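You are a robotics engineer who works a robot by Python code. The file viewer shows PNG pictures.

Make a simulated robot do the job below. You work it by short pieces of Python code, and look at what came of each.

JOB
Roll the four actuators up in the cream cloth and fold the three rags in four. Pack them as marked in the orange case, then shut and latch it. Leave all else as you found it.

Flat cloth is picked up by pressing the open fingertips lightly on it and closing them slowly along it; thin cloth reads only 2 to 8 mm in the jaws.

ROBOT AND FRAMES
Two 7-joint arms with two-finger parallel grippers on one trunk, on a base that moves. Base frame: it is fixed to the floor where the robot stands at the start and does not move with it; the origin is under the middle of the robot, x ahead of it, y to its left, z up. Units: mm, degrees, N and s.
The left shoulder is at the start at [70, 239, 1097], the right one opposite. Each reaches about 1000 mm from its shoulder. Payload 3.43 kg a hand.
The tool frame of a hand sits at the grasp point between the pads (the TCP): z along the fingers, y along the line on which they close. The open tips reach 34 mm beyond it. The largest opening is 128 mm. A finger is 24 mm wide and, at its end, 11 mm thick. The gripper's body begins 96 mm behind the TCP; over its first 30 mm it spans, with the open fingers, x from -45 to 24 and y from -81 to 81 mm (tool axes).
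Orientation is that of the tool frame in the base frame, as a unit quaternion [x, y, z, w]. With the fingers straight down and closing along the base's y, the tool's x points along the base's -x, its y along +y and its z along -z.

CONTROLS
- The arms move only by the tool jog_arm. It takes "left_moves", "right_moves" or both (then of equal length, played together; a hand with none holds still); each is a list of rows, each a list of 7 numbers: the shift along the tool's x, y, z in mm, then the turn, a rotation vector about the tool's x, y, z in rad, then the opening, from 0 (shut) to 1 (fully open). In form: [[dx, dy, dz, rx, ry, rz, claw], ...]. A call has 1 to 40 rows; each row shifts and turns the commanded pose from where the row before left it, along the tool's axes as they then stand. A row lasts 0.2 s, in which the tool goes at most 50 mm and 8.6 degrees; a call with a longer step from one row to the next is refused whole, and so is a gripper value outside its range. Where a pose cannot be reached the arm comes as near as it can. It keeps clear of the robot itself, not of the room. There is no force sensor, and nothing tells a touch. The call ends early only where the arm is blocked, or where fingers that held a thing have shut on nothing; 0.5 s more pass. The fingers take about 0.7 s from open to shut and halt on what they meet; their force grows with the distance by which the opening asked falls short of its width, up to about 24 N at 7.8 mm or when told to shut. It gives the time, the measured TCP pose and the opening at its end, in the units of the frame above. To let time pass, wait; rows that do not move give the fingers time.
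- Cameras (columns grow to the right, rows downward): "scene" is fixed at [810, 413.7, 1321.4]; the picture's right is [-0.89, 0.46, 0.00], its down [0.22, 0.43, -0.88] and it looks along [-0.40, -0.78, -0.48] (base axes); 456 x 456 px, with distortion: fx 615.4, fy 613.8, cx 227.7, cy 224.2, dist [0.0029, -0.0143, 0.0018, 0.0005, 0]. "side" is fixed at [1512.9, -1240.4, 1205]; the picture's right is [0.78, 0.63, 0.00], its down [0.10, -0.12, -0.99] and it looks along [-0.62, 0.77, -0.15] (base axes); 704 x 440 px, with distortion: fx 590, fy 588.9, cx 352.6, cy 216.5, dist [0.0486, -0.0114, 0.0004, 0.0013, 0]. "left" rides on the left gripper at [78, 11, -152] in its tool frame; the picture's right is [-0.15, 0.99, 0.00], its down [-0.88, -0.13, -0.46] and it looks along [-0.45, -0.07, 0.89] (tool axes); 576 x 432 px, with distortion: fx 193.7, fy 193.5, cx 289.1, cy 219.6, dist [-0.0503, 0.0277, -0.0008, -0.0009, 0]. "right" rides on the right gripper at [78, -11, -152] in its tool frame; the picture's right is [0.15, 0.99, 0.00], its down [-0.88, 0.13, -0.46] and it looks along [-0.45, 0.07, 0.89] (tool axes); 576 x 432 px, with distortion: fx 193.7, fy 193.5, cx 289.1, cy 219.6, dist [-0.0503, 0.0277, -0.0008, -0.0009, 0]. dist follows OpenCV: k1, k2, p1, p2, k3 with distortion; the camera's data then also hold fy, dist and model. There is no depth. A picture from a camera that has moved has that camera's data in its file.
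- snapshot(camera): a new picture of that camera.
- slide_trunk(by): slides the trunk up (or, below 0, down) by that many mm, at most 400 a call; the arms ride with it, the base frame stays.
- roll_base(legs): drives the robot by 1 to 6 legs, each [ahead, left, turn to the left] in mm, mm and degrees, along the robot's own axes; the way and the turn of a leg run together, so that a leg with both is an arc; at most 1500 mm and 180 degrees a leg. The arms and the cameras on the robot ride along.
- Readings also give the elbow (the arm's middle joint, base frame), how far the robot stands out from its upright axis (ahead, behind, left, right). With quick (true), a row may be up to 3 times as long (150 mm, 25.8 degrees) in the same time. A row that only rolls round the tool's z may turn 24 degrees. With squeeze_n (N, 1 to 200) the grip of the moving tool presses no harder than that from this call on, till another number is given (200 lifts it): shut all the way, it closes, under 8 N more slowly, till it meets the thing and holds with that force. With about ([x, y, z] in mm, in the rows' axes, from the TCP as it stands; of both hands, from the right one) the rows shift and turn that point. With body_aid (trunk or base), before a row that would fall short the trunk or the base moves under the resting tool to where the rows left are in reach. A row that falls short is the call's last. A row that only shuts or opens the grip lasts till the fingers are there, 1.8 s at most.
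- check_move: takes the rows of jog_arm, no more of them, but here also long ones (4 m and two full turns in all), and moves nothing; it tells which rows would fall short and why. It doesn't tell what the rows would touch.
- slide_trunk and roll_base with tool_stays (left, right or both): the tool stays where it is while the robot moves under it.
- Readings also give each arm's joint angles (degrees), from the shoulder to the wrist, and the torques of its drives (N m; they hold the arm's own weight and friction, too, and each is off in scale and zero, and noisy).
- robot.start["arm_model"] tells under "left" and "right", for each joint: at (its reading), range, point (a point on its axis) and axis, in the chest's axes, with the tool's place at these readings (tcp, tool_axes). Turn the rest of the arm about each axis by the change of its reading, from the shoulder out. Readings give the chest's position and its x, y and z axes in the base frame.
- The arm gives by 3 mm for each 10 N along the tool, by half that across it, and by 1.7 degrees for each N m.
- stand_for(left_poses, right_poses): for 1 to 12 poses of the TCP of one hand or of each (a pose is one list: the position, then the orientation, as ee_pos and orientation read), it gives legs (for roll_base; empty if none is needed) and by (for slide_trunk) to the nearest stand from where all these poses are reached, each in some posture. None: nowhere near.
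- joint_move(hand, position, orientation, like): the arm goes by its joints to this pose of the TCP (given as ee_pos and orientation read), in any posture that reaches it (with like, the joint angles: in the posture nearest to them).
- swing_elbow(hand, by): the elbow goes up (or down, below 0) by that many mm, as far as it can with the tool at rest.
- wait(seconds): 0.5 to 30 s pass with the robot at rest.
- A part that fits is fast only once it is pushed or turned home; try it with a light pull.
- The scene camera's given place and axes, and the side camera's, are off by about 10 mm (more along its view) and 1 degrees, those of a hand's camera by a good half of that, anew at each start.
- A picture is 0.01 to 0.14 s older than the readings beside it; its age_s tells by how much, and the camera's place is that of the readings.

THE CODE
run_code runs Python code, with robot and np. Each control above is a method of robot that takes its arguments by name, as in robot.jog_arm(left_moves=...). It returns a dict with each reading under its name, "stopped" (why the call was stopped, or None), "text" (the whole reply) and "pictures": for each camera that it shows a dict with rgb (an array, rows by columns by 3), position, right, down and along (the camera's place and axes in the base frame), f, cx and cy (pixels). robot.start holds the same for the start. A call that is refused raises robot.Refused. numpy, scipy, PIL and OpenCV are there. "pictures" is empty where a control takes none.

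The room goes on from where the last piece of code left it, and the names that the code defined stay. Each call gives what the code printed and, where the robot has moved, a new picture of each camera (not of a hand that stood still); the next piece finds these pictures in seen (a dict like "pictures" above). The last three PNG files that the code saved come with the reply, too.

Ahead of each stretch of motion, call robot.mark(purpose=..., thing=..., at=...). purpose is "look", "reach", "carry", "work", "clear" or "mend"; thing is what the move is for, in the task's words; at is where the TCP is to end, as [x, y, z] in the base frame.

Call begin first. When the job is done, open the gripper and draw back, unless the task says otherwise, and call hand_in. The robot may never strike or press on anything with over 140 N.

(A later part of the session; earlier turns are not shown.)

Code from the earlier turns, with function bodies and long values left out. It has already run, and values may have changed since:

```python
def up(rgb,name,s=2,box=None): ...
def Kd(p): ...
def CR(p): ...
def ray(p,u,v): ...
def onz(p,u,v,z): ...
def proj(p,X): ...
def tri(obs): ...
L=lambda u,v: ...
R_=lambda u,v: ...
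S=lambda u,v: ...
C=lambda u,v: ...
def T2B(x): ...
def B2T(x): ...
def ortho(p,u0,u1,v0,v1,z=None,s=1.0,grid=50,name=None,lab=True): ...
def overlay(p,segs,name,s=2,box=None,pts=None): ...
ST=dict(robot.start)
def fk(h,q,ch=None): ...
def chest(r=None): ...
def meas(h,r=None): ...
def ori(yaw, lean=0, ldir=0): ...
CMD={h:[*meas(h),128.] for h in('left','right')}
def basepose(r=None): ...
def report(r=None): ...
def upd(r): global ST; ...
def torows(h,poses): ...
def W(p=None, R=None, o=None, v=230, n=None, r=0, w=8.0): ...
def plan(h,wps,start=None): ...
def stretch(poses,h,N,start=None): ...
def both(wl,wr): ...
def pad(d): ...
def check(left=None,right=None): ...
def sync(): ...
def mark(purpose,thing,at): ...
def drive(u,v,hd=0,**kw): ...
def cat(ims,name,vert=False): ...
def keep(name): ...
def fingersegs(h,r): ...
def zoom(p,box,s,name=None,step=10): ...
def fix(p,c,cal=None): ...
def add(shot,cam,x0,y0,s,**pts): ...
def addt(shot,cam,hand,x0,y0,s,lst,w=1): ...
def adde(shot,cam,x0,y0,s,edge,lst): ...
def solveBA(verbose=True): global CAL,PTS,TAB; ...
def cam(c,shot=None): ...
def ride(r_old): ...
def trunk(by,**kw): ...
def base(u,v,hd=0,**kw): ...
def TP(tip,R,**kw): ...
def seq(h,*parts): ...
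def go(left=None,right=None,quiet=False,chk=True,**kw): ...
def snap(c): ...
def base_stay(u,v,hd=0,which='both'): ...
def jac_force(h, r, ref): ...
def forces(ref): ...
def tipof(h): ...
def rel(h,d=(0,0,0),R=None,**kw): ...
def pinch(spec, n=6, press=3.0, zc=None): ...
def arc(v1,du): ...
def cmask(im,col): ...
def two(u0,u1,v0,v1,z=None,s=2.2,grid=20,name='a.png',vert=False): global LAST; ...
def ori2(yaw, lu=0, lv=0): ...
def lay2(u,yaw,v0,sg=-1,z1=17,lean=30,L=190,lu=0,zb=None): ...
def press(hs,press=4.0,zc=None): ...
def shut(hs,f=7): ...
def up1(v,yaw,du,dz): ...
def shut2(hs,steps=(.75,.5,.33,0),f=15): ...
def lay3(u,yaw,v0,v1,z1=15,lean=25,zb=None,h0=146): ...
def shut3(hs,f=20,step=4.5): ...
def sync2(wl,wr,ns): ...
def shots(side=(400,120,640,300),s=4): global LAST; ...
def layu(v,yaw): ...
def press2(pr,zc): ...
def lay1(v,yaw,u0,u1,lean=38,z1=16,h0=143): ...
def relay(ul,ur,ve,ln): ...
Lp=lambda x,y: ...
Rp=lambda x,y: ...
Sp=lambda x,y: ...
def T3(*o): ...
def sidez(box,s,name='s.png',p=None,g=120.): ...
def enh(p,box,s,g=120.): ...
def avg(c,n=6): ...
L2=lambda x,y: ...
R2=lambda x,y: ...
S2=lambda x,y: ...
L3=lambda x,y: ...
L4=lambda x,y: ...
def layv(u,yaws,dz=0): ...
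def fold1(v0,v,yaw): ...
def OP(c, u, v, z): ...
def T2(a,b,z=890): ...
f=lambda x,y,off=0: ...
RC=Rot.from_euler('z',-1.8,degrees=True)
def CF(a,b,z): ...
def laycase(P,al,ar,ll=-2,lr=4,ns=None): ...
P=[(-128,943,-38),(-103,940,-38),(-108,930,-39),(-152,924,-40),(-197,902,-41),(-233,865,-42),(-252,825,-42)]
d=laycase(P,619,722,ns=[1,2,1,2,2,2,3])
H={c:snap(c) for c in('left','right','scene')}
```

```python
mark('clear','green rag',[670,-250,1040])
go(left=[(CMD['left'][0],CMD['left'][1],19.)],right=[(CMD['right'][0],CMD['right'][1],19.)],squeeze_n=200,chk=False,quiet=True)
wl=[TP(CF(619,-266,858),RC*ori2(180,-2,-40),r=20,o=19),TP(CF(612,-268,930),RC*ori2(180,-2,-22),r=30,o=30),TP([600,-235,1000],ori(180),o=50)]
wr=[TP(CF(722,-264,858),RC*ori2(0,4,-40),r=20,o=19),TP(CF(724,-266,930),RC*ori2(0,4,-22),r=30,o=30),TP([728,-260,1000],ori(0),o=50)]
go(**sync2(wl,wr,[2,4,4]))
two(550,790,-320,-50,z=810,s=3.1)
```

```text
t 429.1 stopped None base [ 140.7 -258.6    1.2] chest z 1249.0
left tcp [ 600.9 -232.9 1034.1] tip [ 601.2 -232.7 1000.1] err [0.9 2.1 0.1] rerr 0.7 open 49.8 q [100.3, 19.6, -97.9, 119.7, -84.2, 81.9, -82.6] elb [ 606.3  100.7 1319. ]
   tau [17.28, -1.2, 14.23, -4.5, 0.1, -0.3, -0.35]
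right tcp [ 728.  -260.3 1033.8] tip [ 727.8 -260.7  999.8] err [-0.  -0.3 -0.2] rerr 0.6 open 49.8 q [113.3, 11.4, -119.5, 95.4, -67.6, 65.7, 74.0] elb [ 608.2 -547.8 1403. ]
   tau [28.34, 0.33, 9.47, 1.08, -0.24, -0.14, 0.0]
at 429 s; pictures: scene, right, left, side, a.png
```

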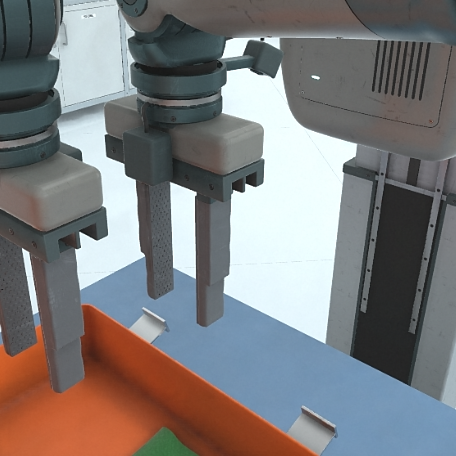

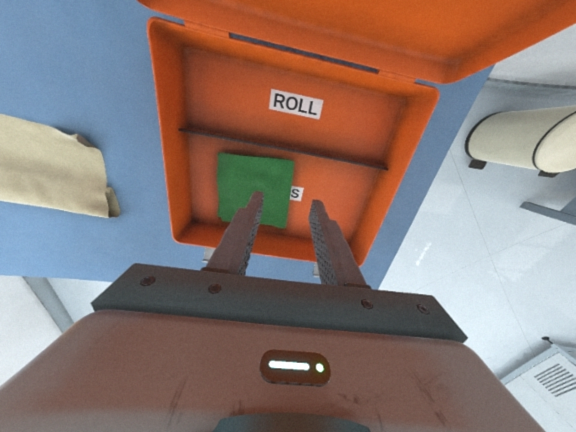

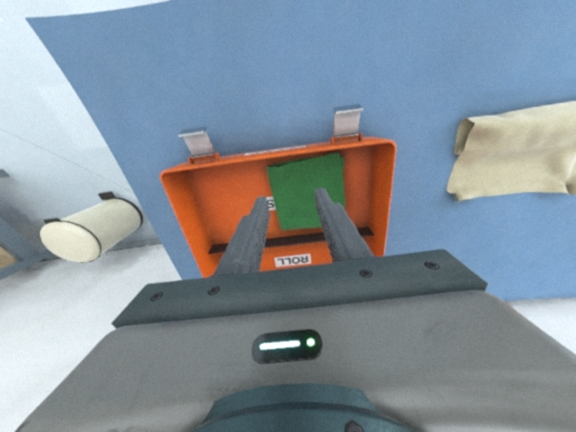

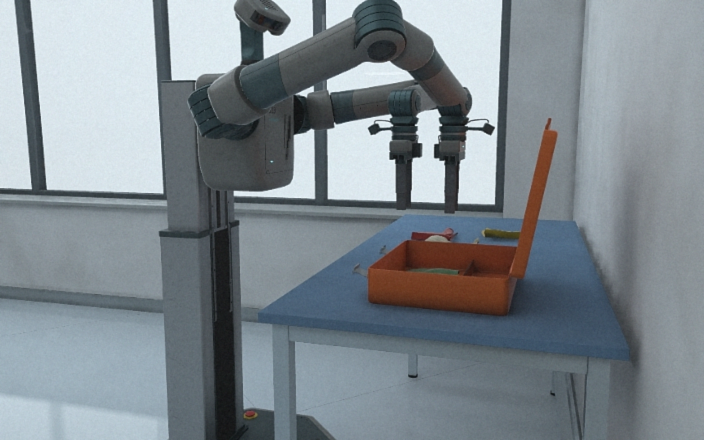

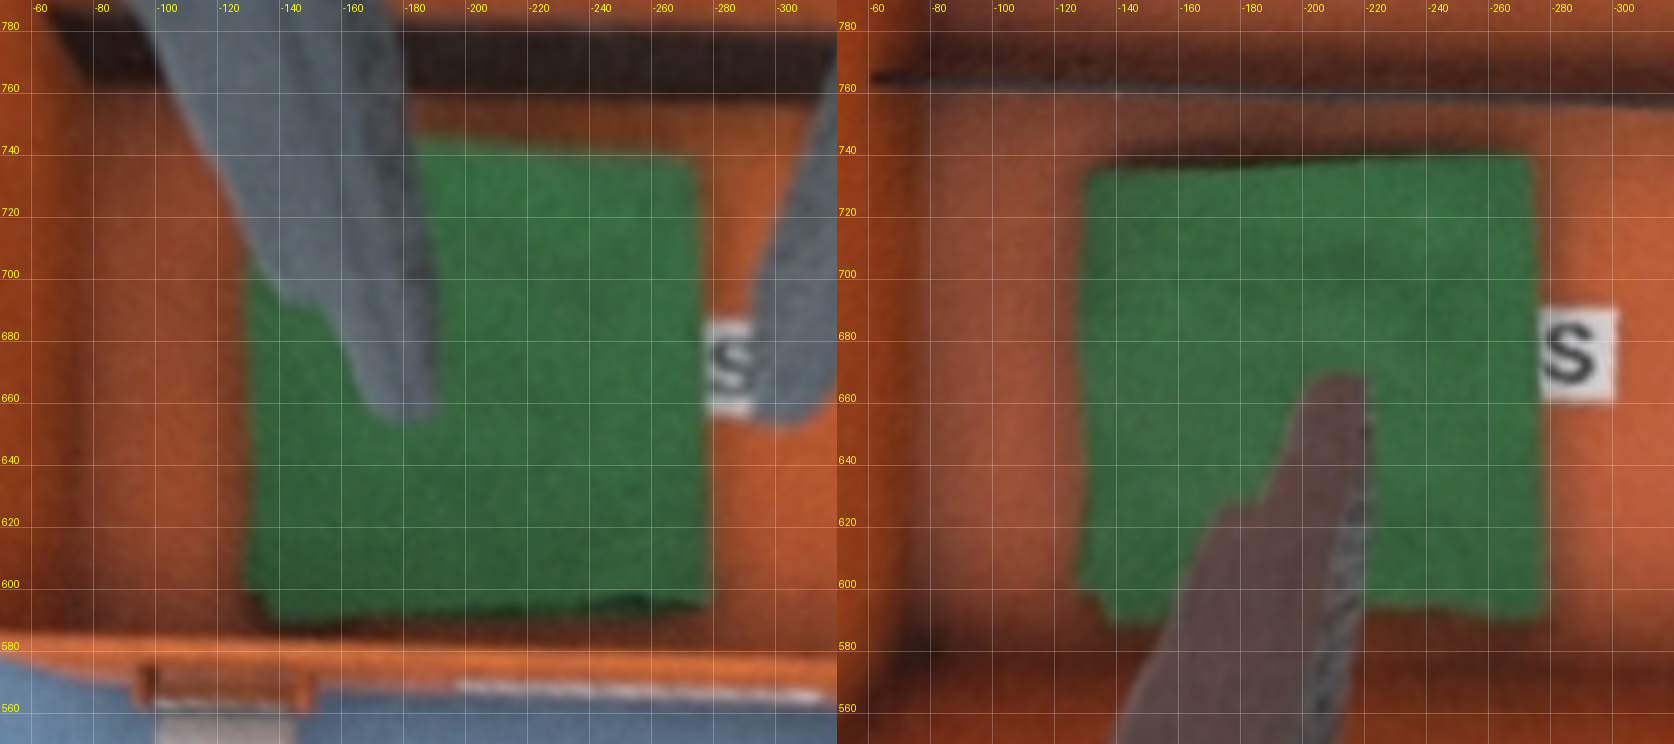

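```python
mark('reach','red rag',[566,405,1034])
base(55,410,0)
report()
R1={c:avg(c,4) for c in('left','right')}
two(460,690,350,580,z=805,s=3.6)
cat([enh(R1['left'],(230,130,400,270),5,200),enh(R1['right'],(190,100,360,240),5,200)],'b.png')
```

```text
t 432.9 stopped None base [ 55.  393.9  -1.2] chest z 1249.0
left tcp [ 525.1  402.4 1034.2] tip [ 525.3  402.7 1000.2] err [1.  2.  0.1] rerr 0.7 open 49.8 q [100.3, 19.5, -97.9, 119.7, -84.2, 81.9, -82.5] elb [ 547.5  735.  1319. ]
   tau [17.7, -0.91, 13.66, -4.56, 0.02, -0.21, -0.48]
right tcp [ 651.  369. 1034.] tip [ 650.9  368.7 1000. ] err [-0.1 -0.3 -0.2] rerr 0.6 open 49.8 q [113.3, 11.4, -119.5, 95.4, -67.6, 65.7, 73.9] elb [ 518.    86.6 1403. ]
   tau [27.91, -0.51, 9.62, 0.4, -0.17, -0.13, -0.07]
at 433 s; pictures: scene, right, left, side, a.png, b.png
```

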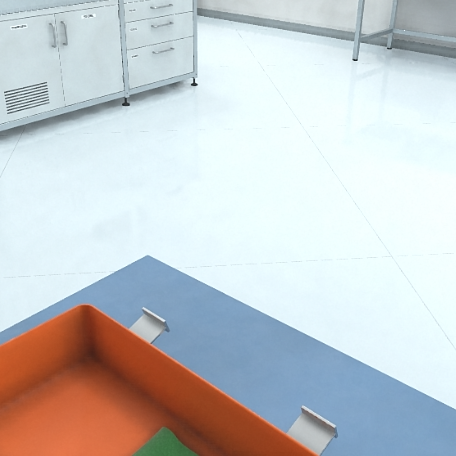

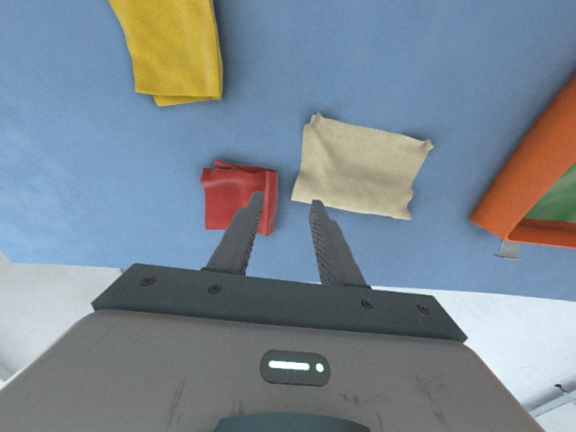

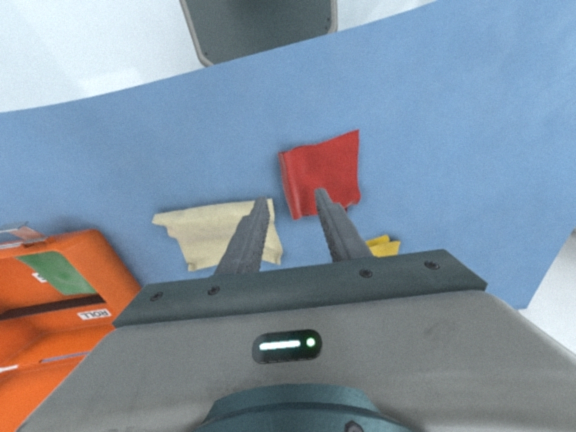

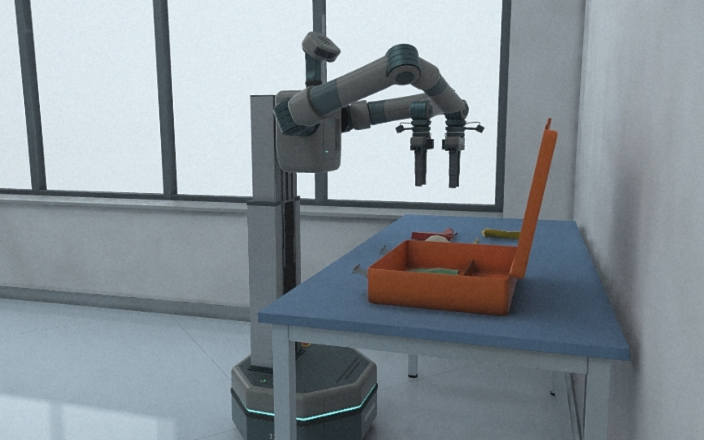

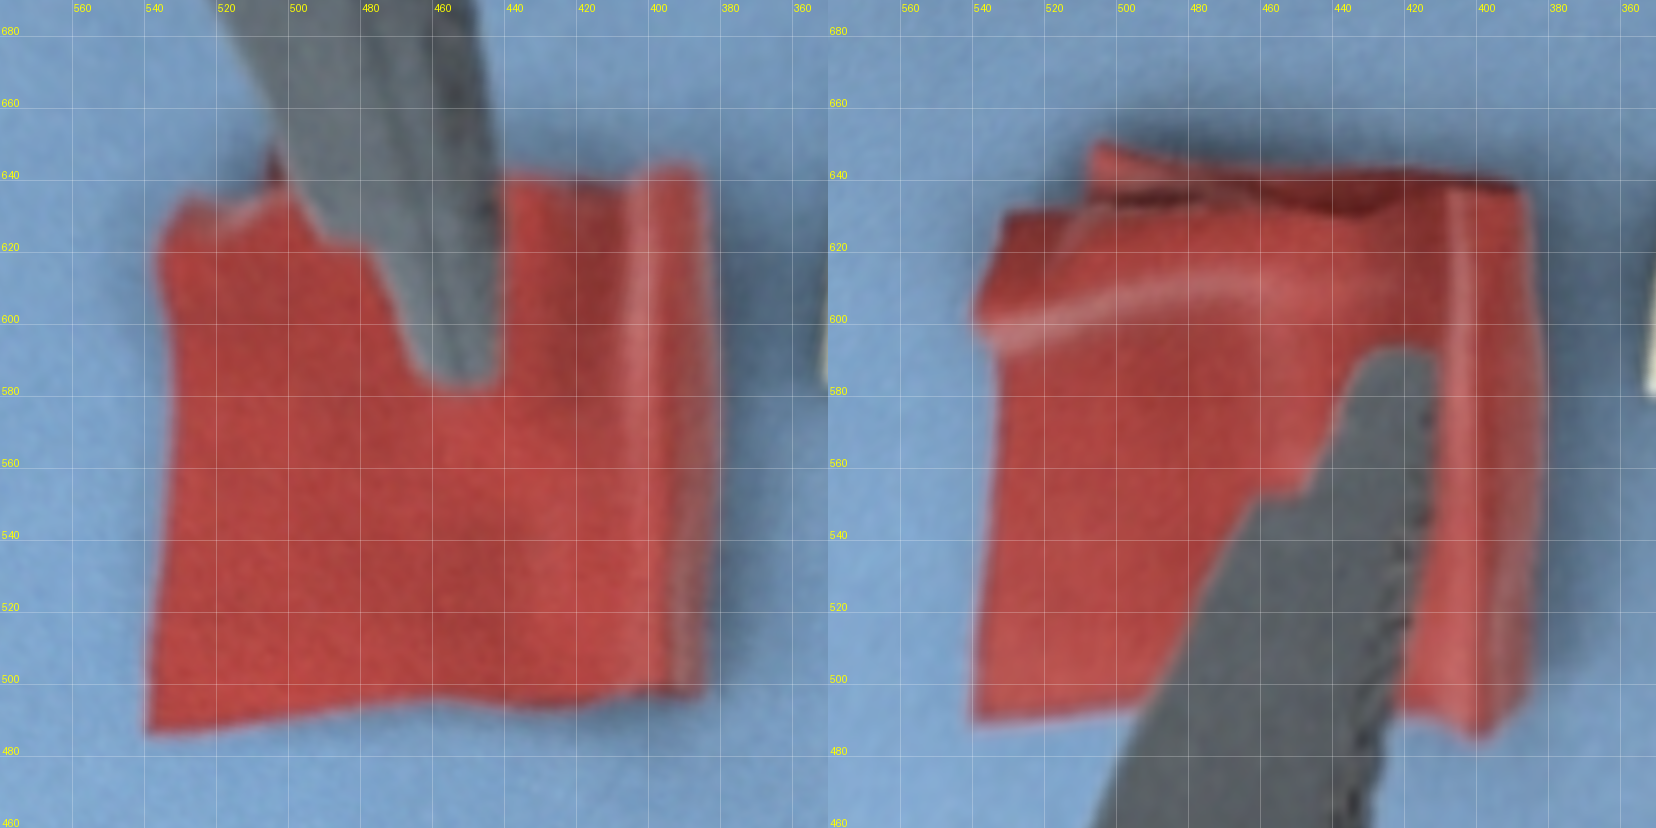

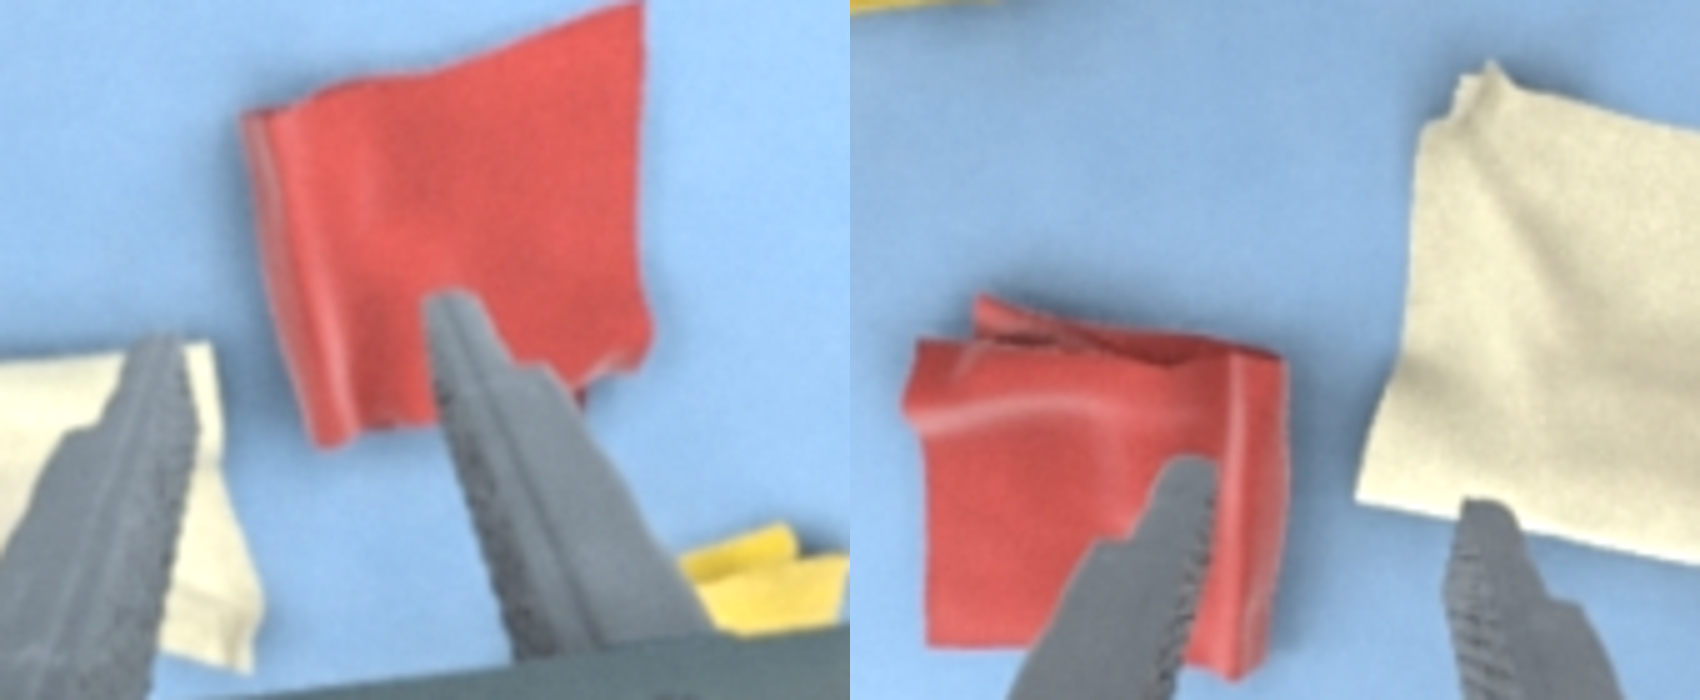

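```python
mark('reach','red rag',[571,402,837])
wl=[TP([519,400,850],ori2(180,-2,-2.5),r=20,o=49),TP([519,400,809],ori2(180,-2,-2.5),v=100)]
wr=[TP([622,403,850],ori2(0,4,-2.5),r=20,o=49),TP([622,403,809],ori2(0,4,-2.5),v=100)]
go(**both(wl,wr))
REF=dict(ST)
H={c:snap(c) for c in('left','right')}
cat([enh(H['left'],(210,130,460,280),3.5,200),enh(H['right'],(120,130,370,280),3.5,200)],'b.png')
```

```text
t 435.3 stopped None base [ 55.  393.9  -1.2] chest z 1248.8
left tcp [520.3 403.  842.5] tip [521.6 404.6 808.6] err [ 2.5  4.5 -0.4] rerr 0.7 open 49.8 q [84.0, 15.5, -111.4, 114.8, -107.3, 75.1, -75.6] elb [ 555.3  706.9 1193. ]
   tau [17.63, -1.63, 13.68, -2.45, 0.04, -0.3, -0.36]
right tcp [623.3 399.9 842.2] tip [620.8 400.8 808.3] err [-1.  -1.7 -0.7] rerr 0.9 open 49.8 q [95.8, 5.4, -126.4, 90.1, -77.7, 53.5, 75.7] elb [ 550.6  128.3 1274. ]
   tau [28.95, 0.01, 9.0, 2.45, -0.09, 0.01, -0.09]
at 435 s; pictures: scene, right, left, side, b.png
```

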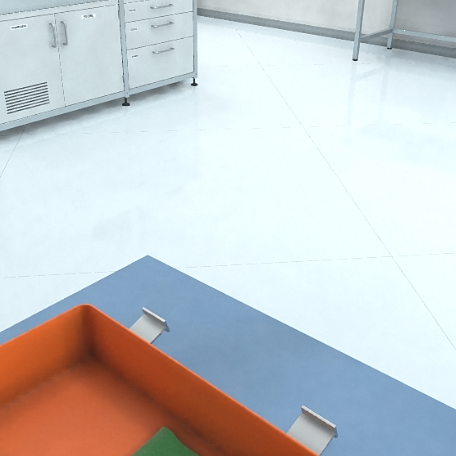

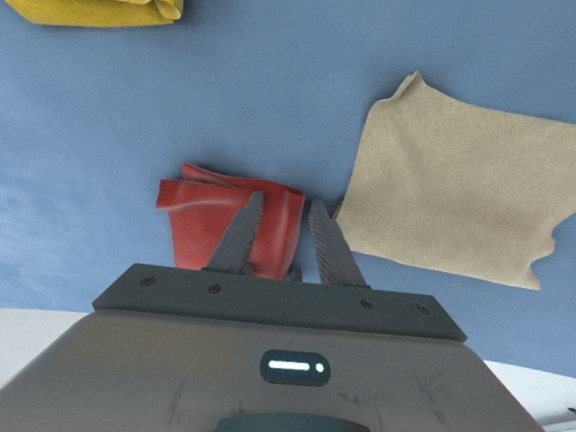

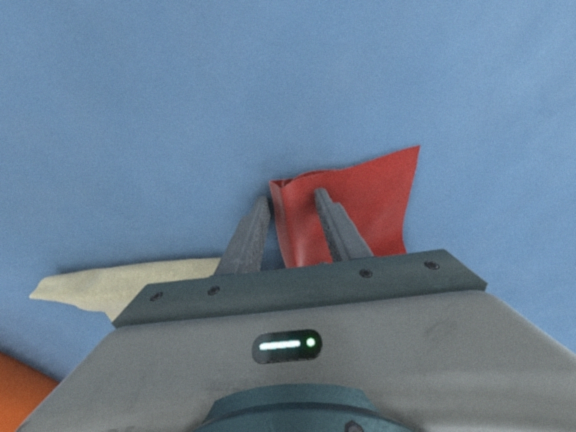

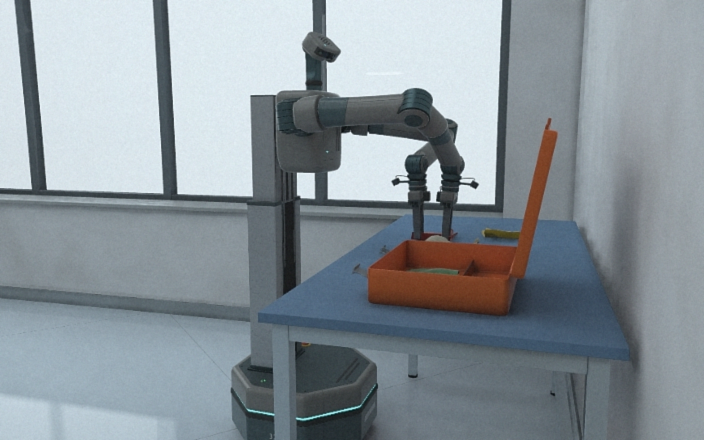

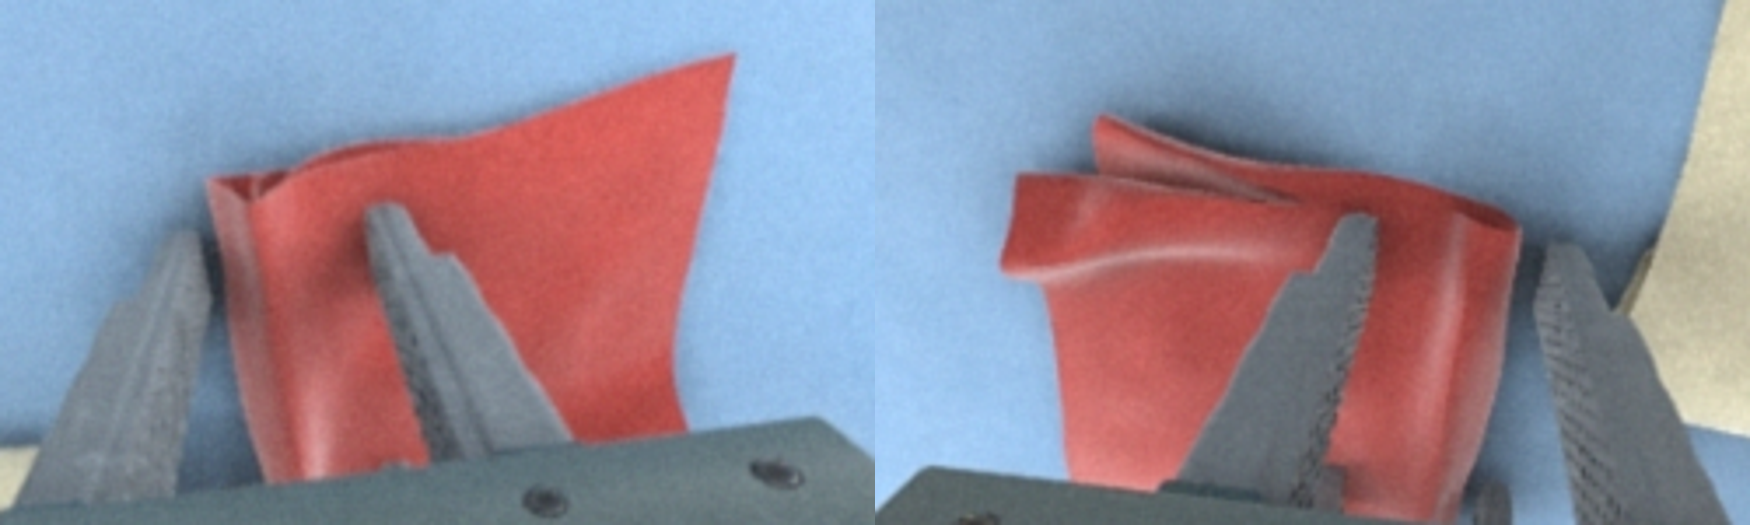

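```python
press2({'left':4.,'right':4.},{'left':803.,'right':803.5}); forces(REF)
shut3(['left','right'],f=24); forces(REF)
H={c:snap(c) for c in('left','right')}
cat([enh(H['left'],(210,130,460,280),3.5,200),enh(H['right'],(120,130,370,280),3.5,200)],'b.png')
```

```text
F {'left': [0.4, -0.3, 7.6], 'right': [-0.0, -0.1, 8.2]}
t 440.0 stopped None base [ 55.  393.9  -1.2] chest z 1248.8
left tcp [520.7 401.1 838. ] tip [522.3 402.8 804.1] err [2.9 2.6 4.6] rerr 0.9 open 5.3 q [83.5, 15.1, -111.7, 114.3, -108.2, 75.2, -75.2] elb [ 555.1  703.7 1190. ]
   tau [13.96, -1.06, 8.1, -2.55, 0.35, -0.28, -0.43]
right tcp [624.  398.7 837.4] tip [621.4 399.9 803.5] err [-0.3 -2.8  3.3] rerr 0.6 open 12.2 q [95.0, 5.7, -126.3, 89.3, -77.7, 53.4, 74.7] elb [ 550.7  126.  1267. ]
   tau [23.52, -1.16, 6.7, 2.73, -0.3, 0.03, -0.06]
F {'left': [0.7, -1.2, 12.0], 'right': [0.0, -0.3, 10.0]}
at 440 s; pictures: scene, right, left, side, b.png
```

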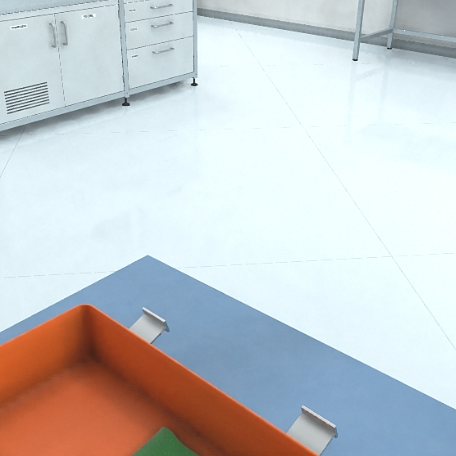

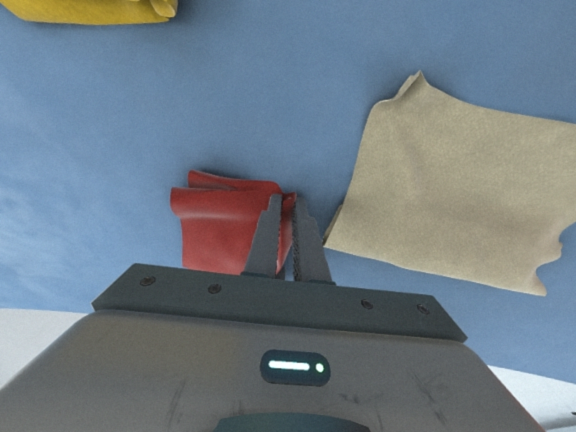

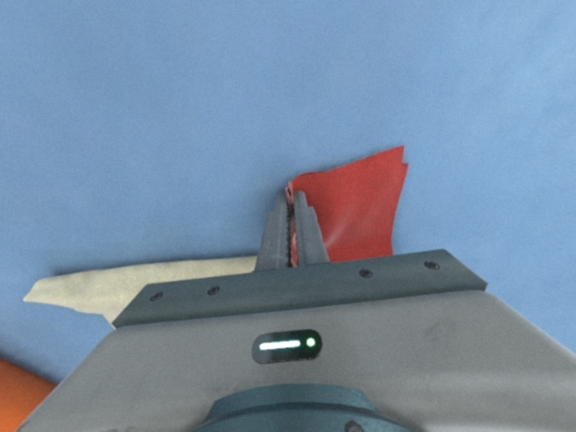

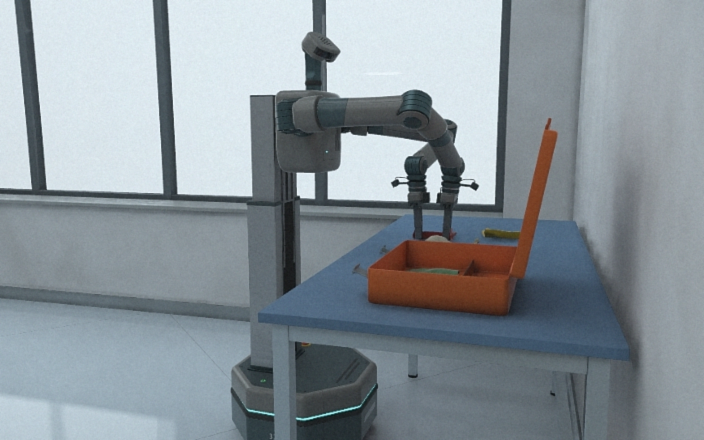

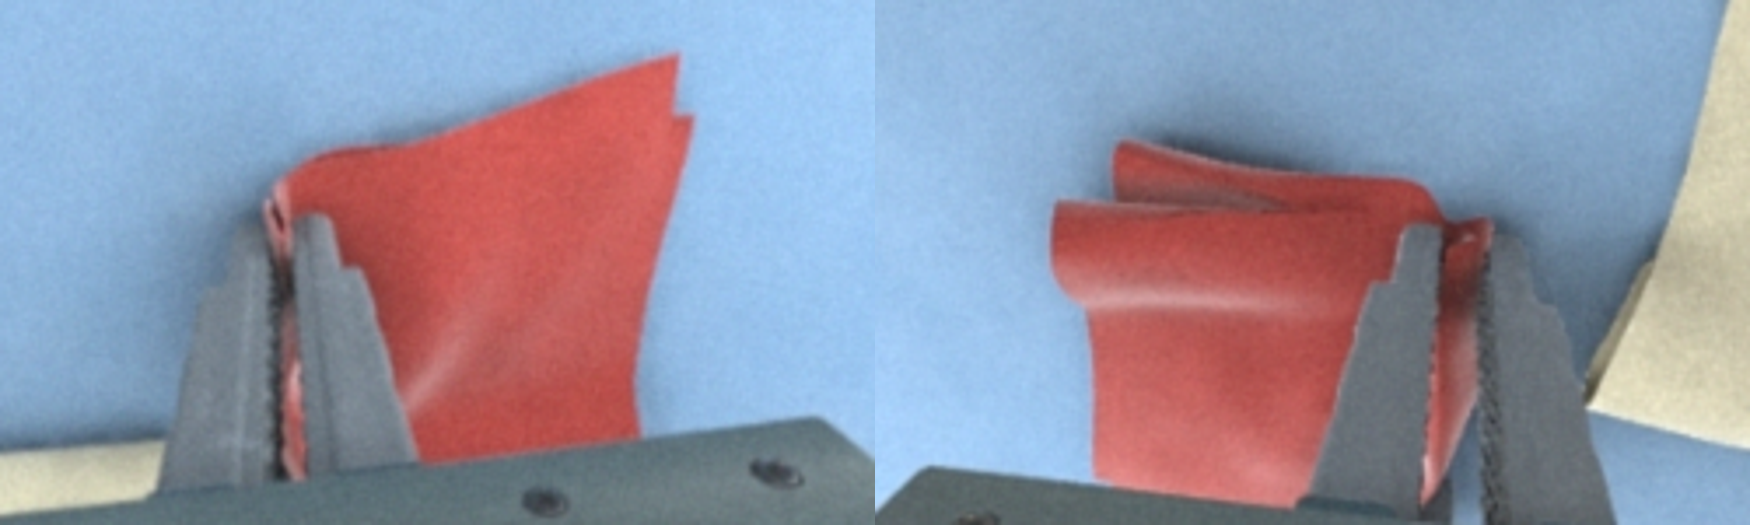

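```python
mark('carry','red rag',[571,402,1095])
c=CMD['left']; c2=CMD['right']
zs=[1.5,3,4.5,6,8,12]
PL=[(c[0]+[0,0,z],c[1],0.) for z in zs]; PR=[(c2[0]+[0,0,z],c2[1],0.) for z in zs]
a=plan('left',[TP([519,425,880],ori2(180,-2,0),r=30,v=130),TP([519,425,1062],ori2(180,-2,0),v=180)],PL[-1])
b=plan('right',[TP([622,431,880],ori2(0,4,0),r=30,v=130),TP([622,431,1062],ori2(0,4,0),v=180)],PR[-1])
go(left=PL+a,right=PR+b,squeeze_n=200)
H={c:snap(c) for c in('left','right','side')}
cat([enh(H['left'],(220,110,360,260),5,200),enh(H['right'],(220,110,360,260),5,200)],'a.png')
enh(H['side'],(400,150,480,230),11,130).save('s.png')
```

```text
t 444.3 stopped None base [ 55.  394.   -1.2] chest z 1248.3
left tcp [ 518.7  427.6 1095.8] tip [ 520.1  427.8 1061.8] err [ 0.8  2.6 -0.2] rerr 0.7 open 4.9 q [107.0, 23.1, -94.8, 122.9, -78.3, 84.2, -80.3] elb [ 529.1  761.1 1365. ]
   tau [15.29, -2.21, 14.23, -4.85, -0.01, -0.39, -0.38]
right tcp [ 624.7  431.2 1095.1] tip [ 622.2  430.8 1061.2] err [ 0.3  0.2 -0.8] rerr 0.6 open 3.4 q [115.5, 5.9, -112.5, 90.1, -59.6, 74.0, 72.2] elb [ 514.6  130.3 1422. ]
   tau [27.11, 1.63, 9.39, 0.01, -0.18, -0.02, -0.05]
at 444 s; pictures: scene, right, left, side, a.png, s.png
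```

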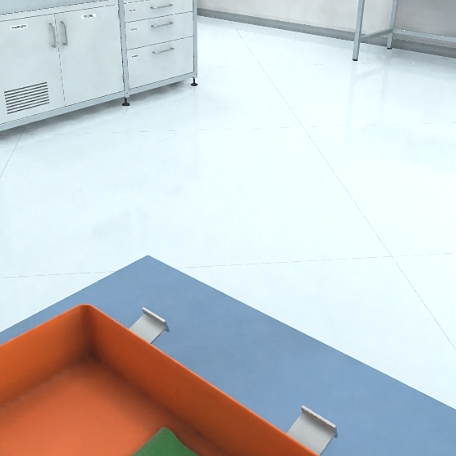

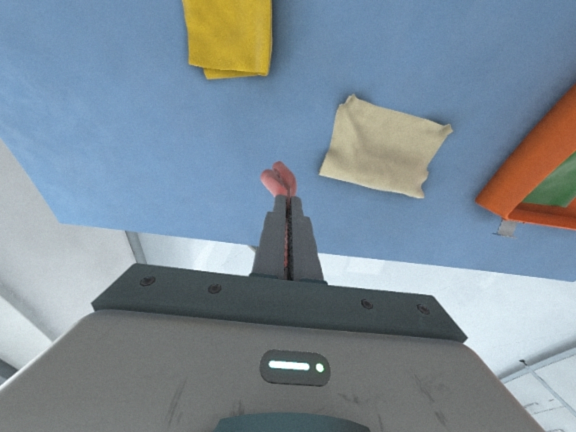

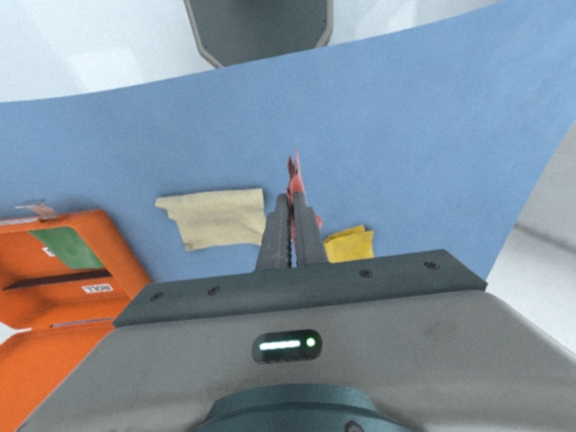

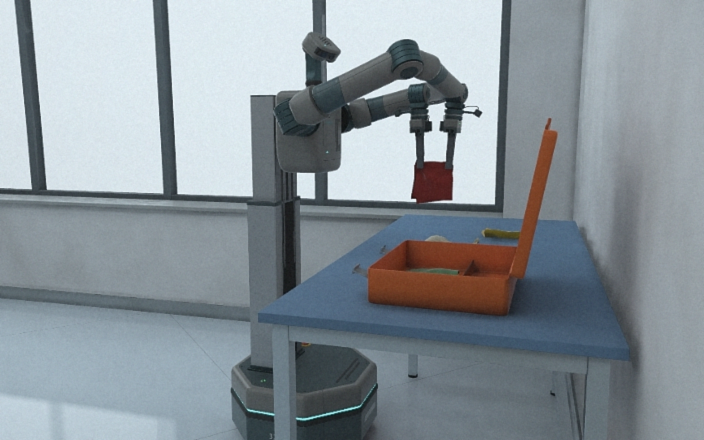

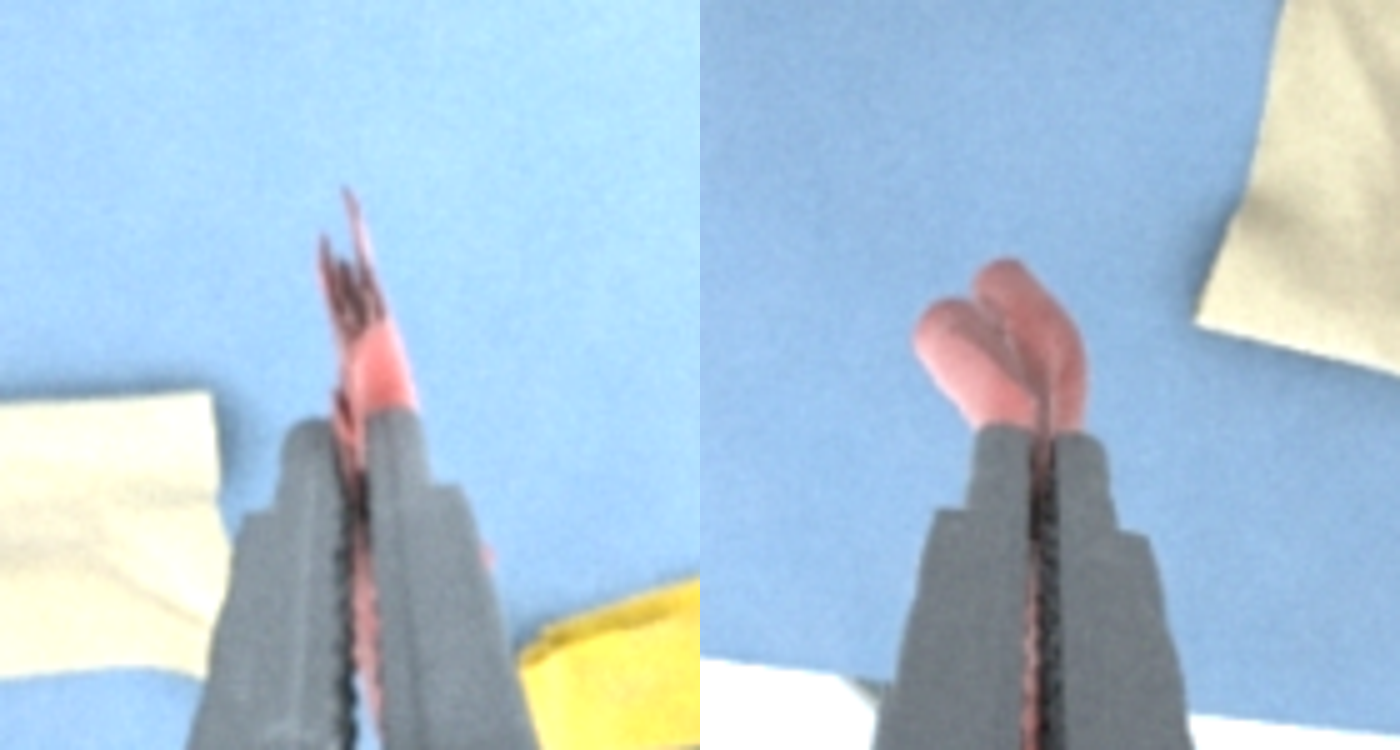

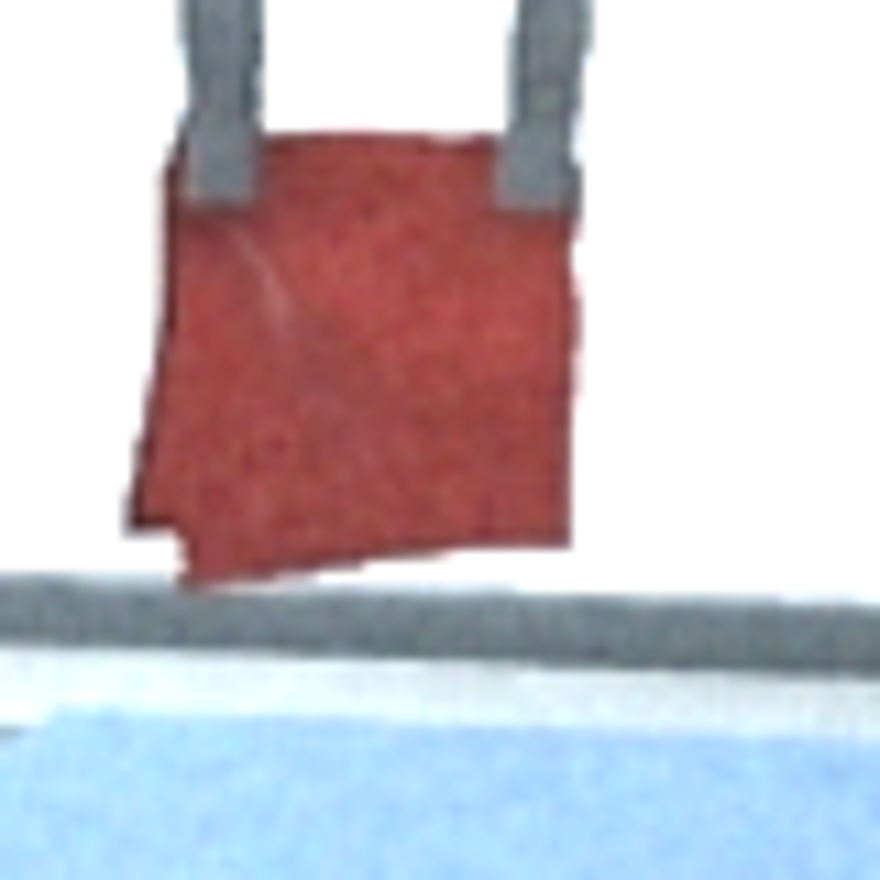

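```python
mark('carry','red rag',[673,-255,1095])
base(148,-290,0)
report()
P=[(-215,985,-20),(-205,945,-26),(-250,930,-27),(-310,900,-27),(-355,865,-27),(-380,829,-27)]
def laycase2(P,al,ar,ns,ll=-2,lr=4,dzl=0):
    el=meas('left')[0]-CMD['left'][0]; er=meas('right')[0]-CMD['right'][0]
    wl=[TP(CF(al,b,z+dzl*(z>850))-[1.,3,0],RC*ori2(180,ll,l),r=15) for b,z,l in P]
    wr=[TP(CF(ar,b,z)-[-.5,-2,-1],RC*ori2(0,lr,l),r=15) for b,z,l in P]
    wl[-1]['r']=wr[-1]['r']=0
    return sync2(wl,wr,ns)
d=laycase2(P,625,726,[4,3,2,3,2,3])
check(**d)
```

```text
t 448.4 stopped None base [ 148.8 -279.5   -0. ] chest z 1248.3
left tcp [ 607.6 -236.5 1096.1] tip [ 609.  -236.3 1062.1] err [ 0.8  2.6 -0.2] rerr 0.7 open 4.9 q [107.1, 23.2, -94.7, 123.0, -78.3, 84.2, -80.3] elb [ 609.7   96.1 1365. ]
   tau [16.22, -1.33, 13.53, -4.67, 0.01, -0.46, -0.54]
right tcp [ 713.5 -230.3 1095.1] tip [ 711.  -230.8 1061.2] err [ 0.3  0.2 -0.8] rerr 0.6 open 3.4 q [115.5, 5.9, -112.5, 90.1, -59.6, 74.0, 72.2] elb [ 611.3 -535.  1422. ]
   tau [27.26, 1.77, 9.06, -0.36, -0.25, 0.08, -0.07]
17 rows: every row is in reach
at 449 s; pictures: scene, right, left, side
```

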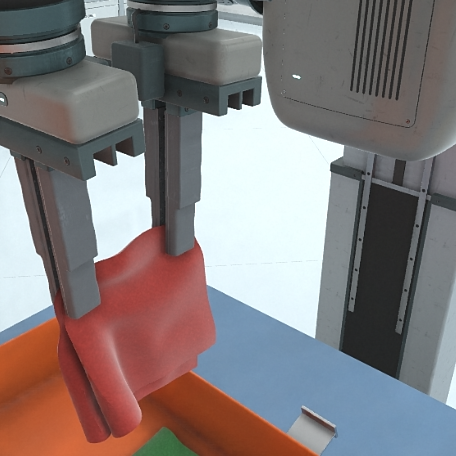

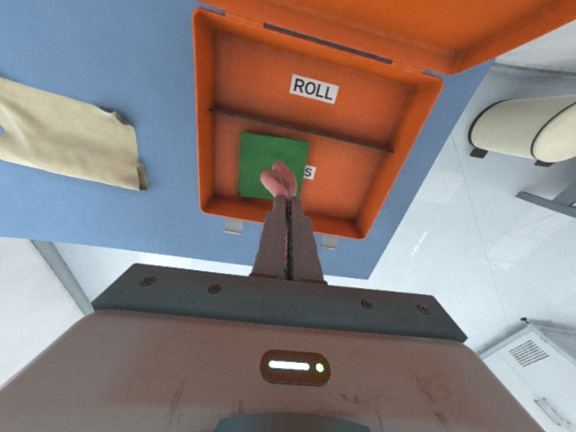

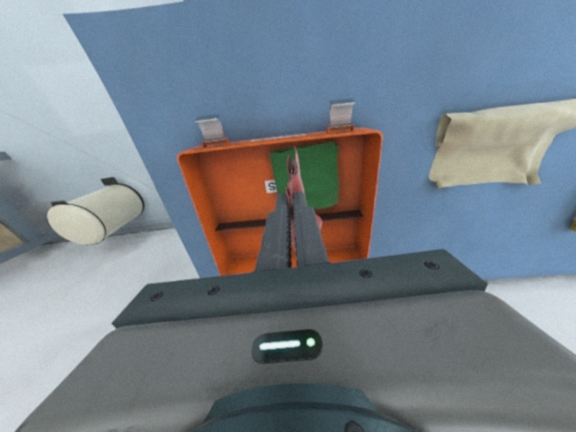

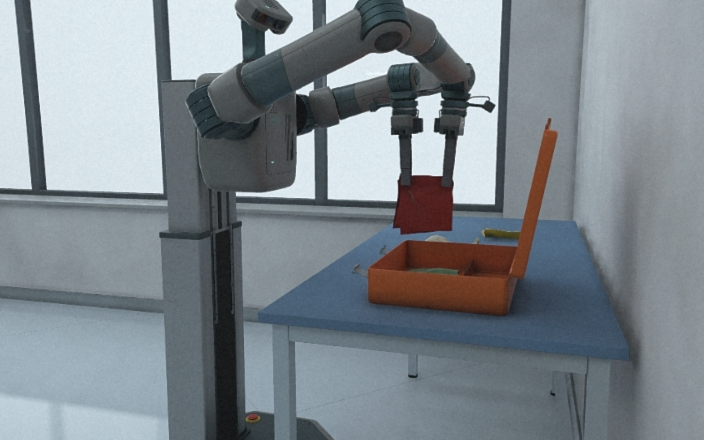

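```python
P=[(-220,988,-18),(-215,946,-25),(-250,926,-26),(-303,899,-26),(-345,865,-26),(-368,829,-26)]
d=laycase2(P,625,726,[4,3,2,3,2,3])
mark('carry','red rag',[672,-383,860])
go(**d)
H={c:snap(c) for c in('left','right','scene')}
cat([enh(H['left'],(150,90,450,280),3,230),enh(H['right'],(130,90,430,280),3,230)],'b.png')
two(550,790,-450,-180,z=812,s=3.1)
```

```text
t 453.3 stopped None base [ 148.8 -279.6   -0. ] chest z 1248.2
left tcp [ 620.9 -381.4  858.2] tip [ 622.8 -366.3  827.8] err [ 2.1  3.1 -1.3] rerr 0.7 open 4.9 q [86.8, -14.4, -115.1, 84.9, -89.9, 92.0, -82.5] elb [ 626.  -177.2 1212. ]
   tau [17.61, -1.54, 13.37, -3.47, 0.03, 0.14, -0.45]
right tcp [ 724.6 -386.2  861.1] tip [ 722.8 -371.5  830.5] err [-0.2 -3.5  0.6] rerr 0.5 open 3.4 q [90.1, 35.5, -117.9, 100.7, -76.3, 41.6, 55.4] elb [ 583.9 -746.7 1234. ]
   tau [26.71, -0.79, 10.33, 4.67, 0.04, -0.37, -0.02]
at 453 s; pictures: scene, right, left, side, b.png, a.png
```

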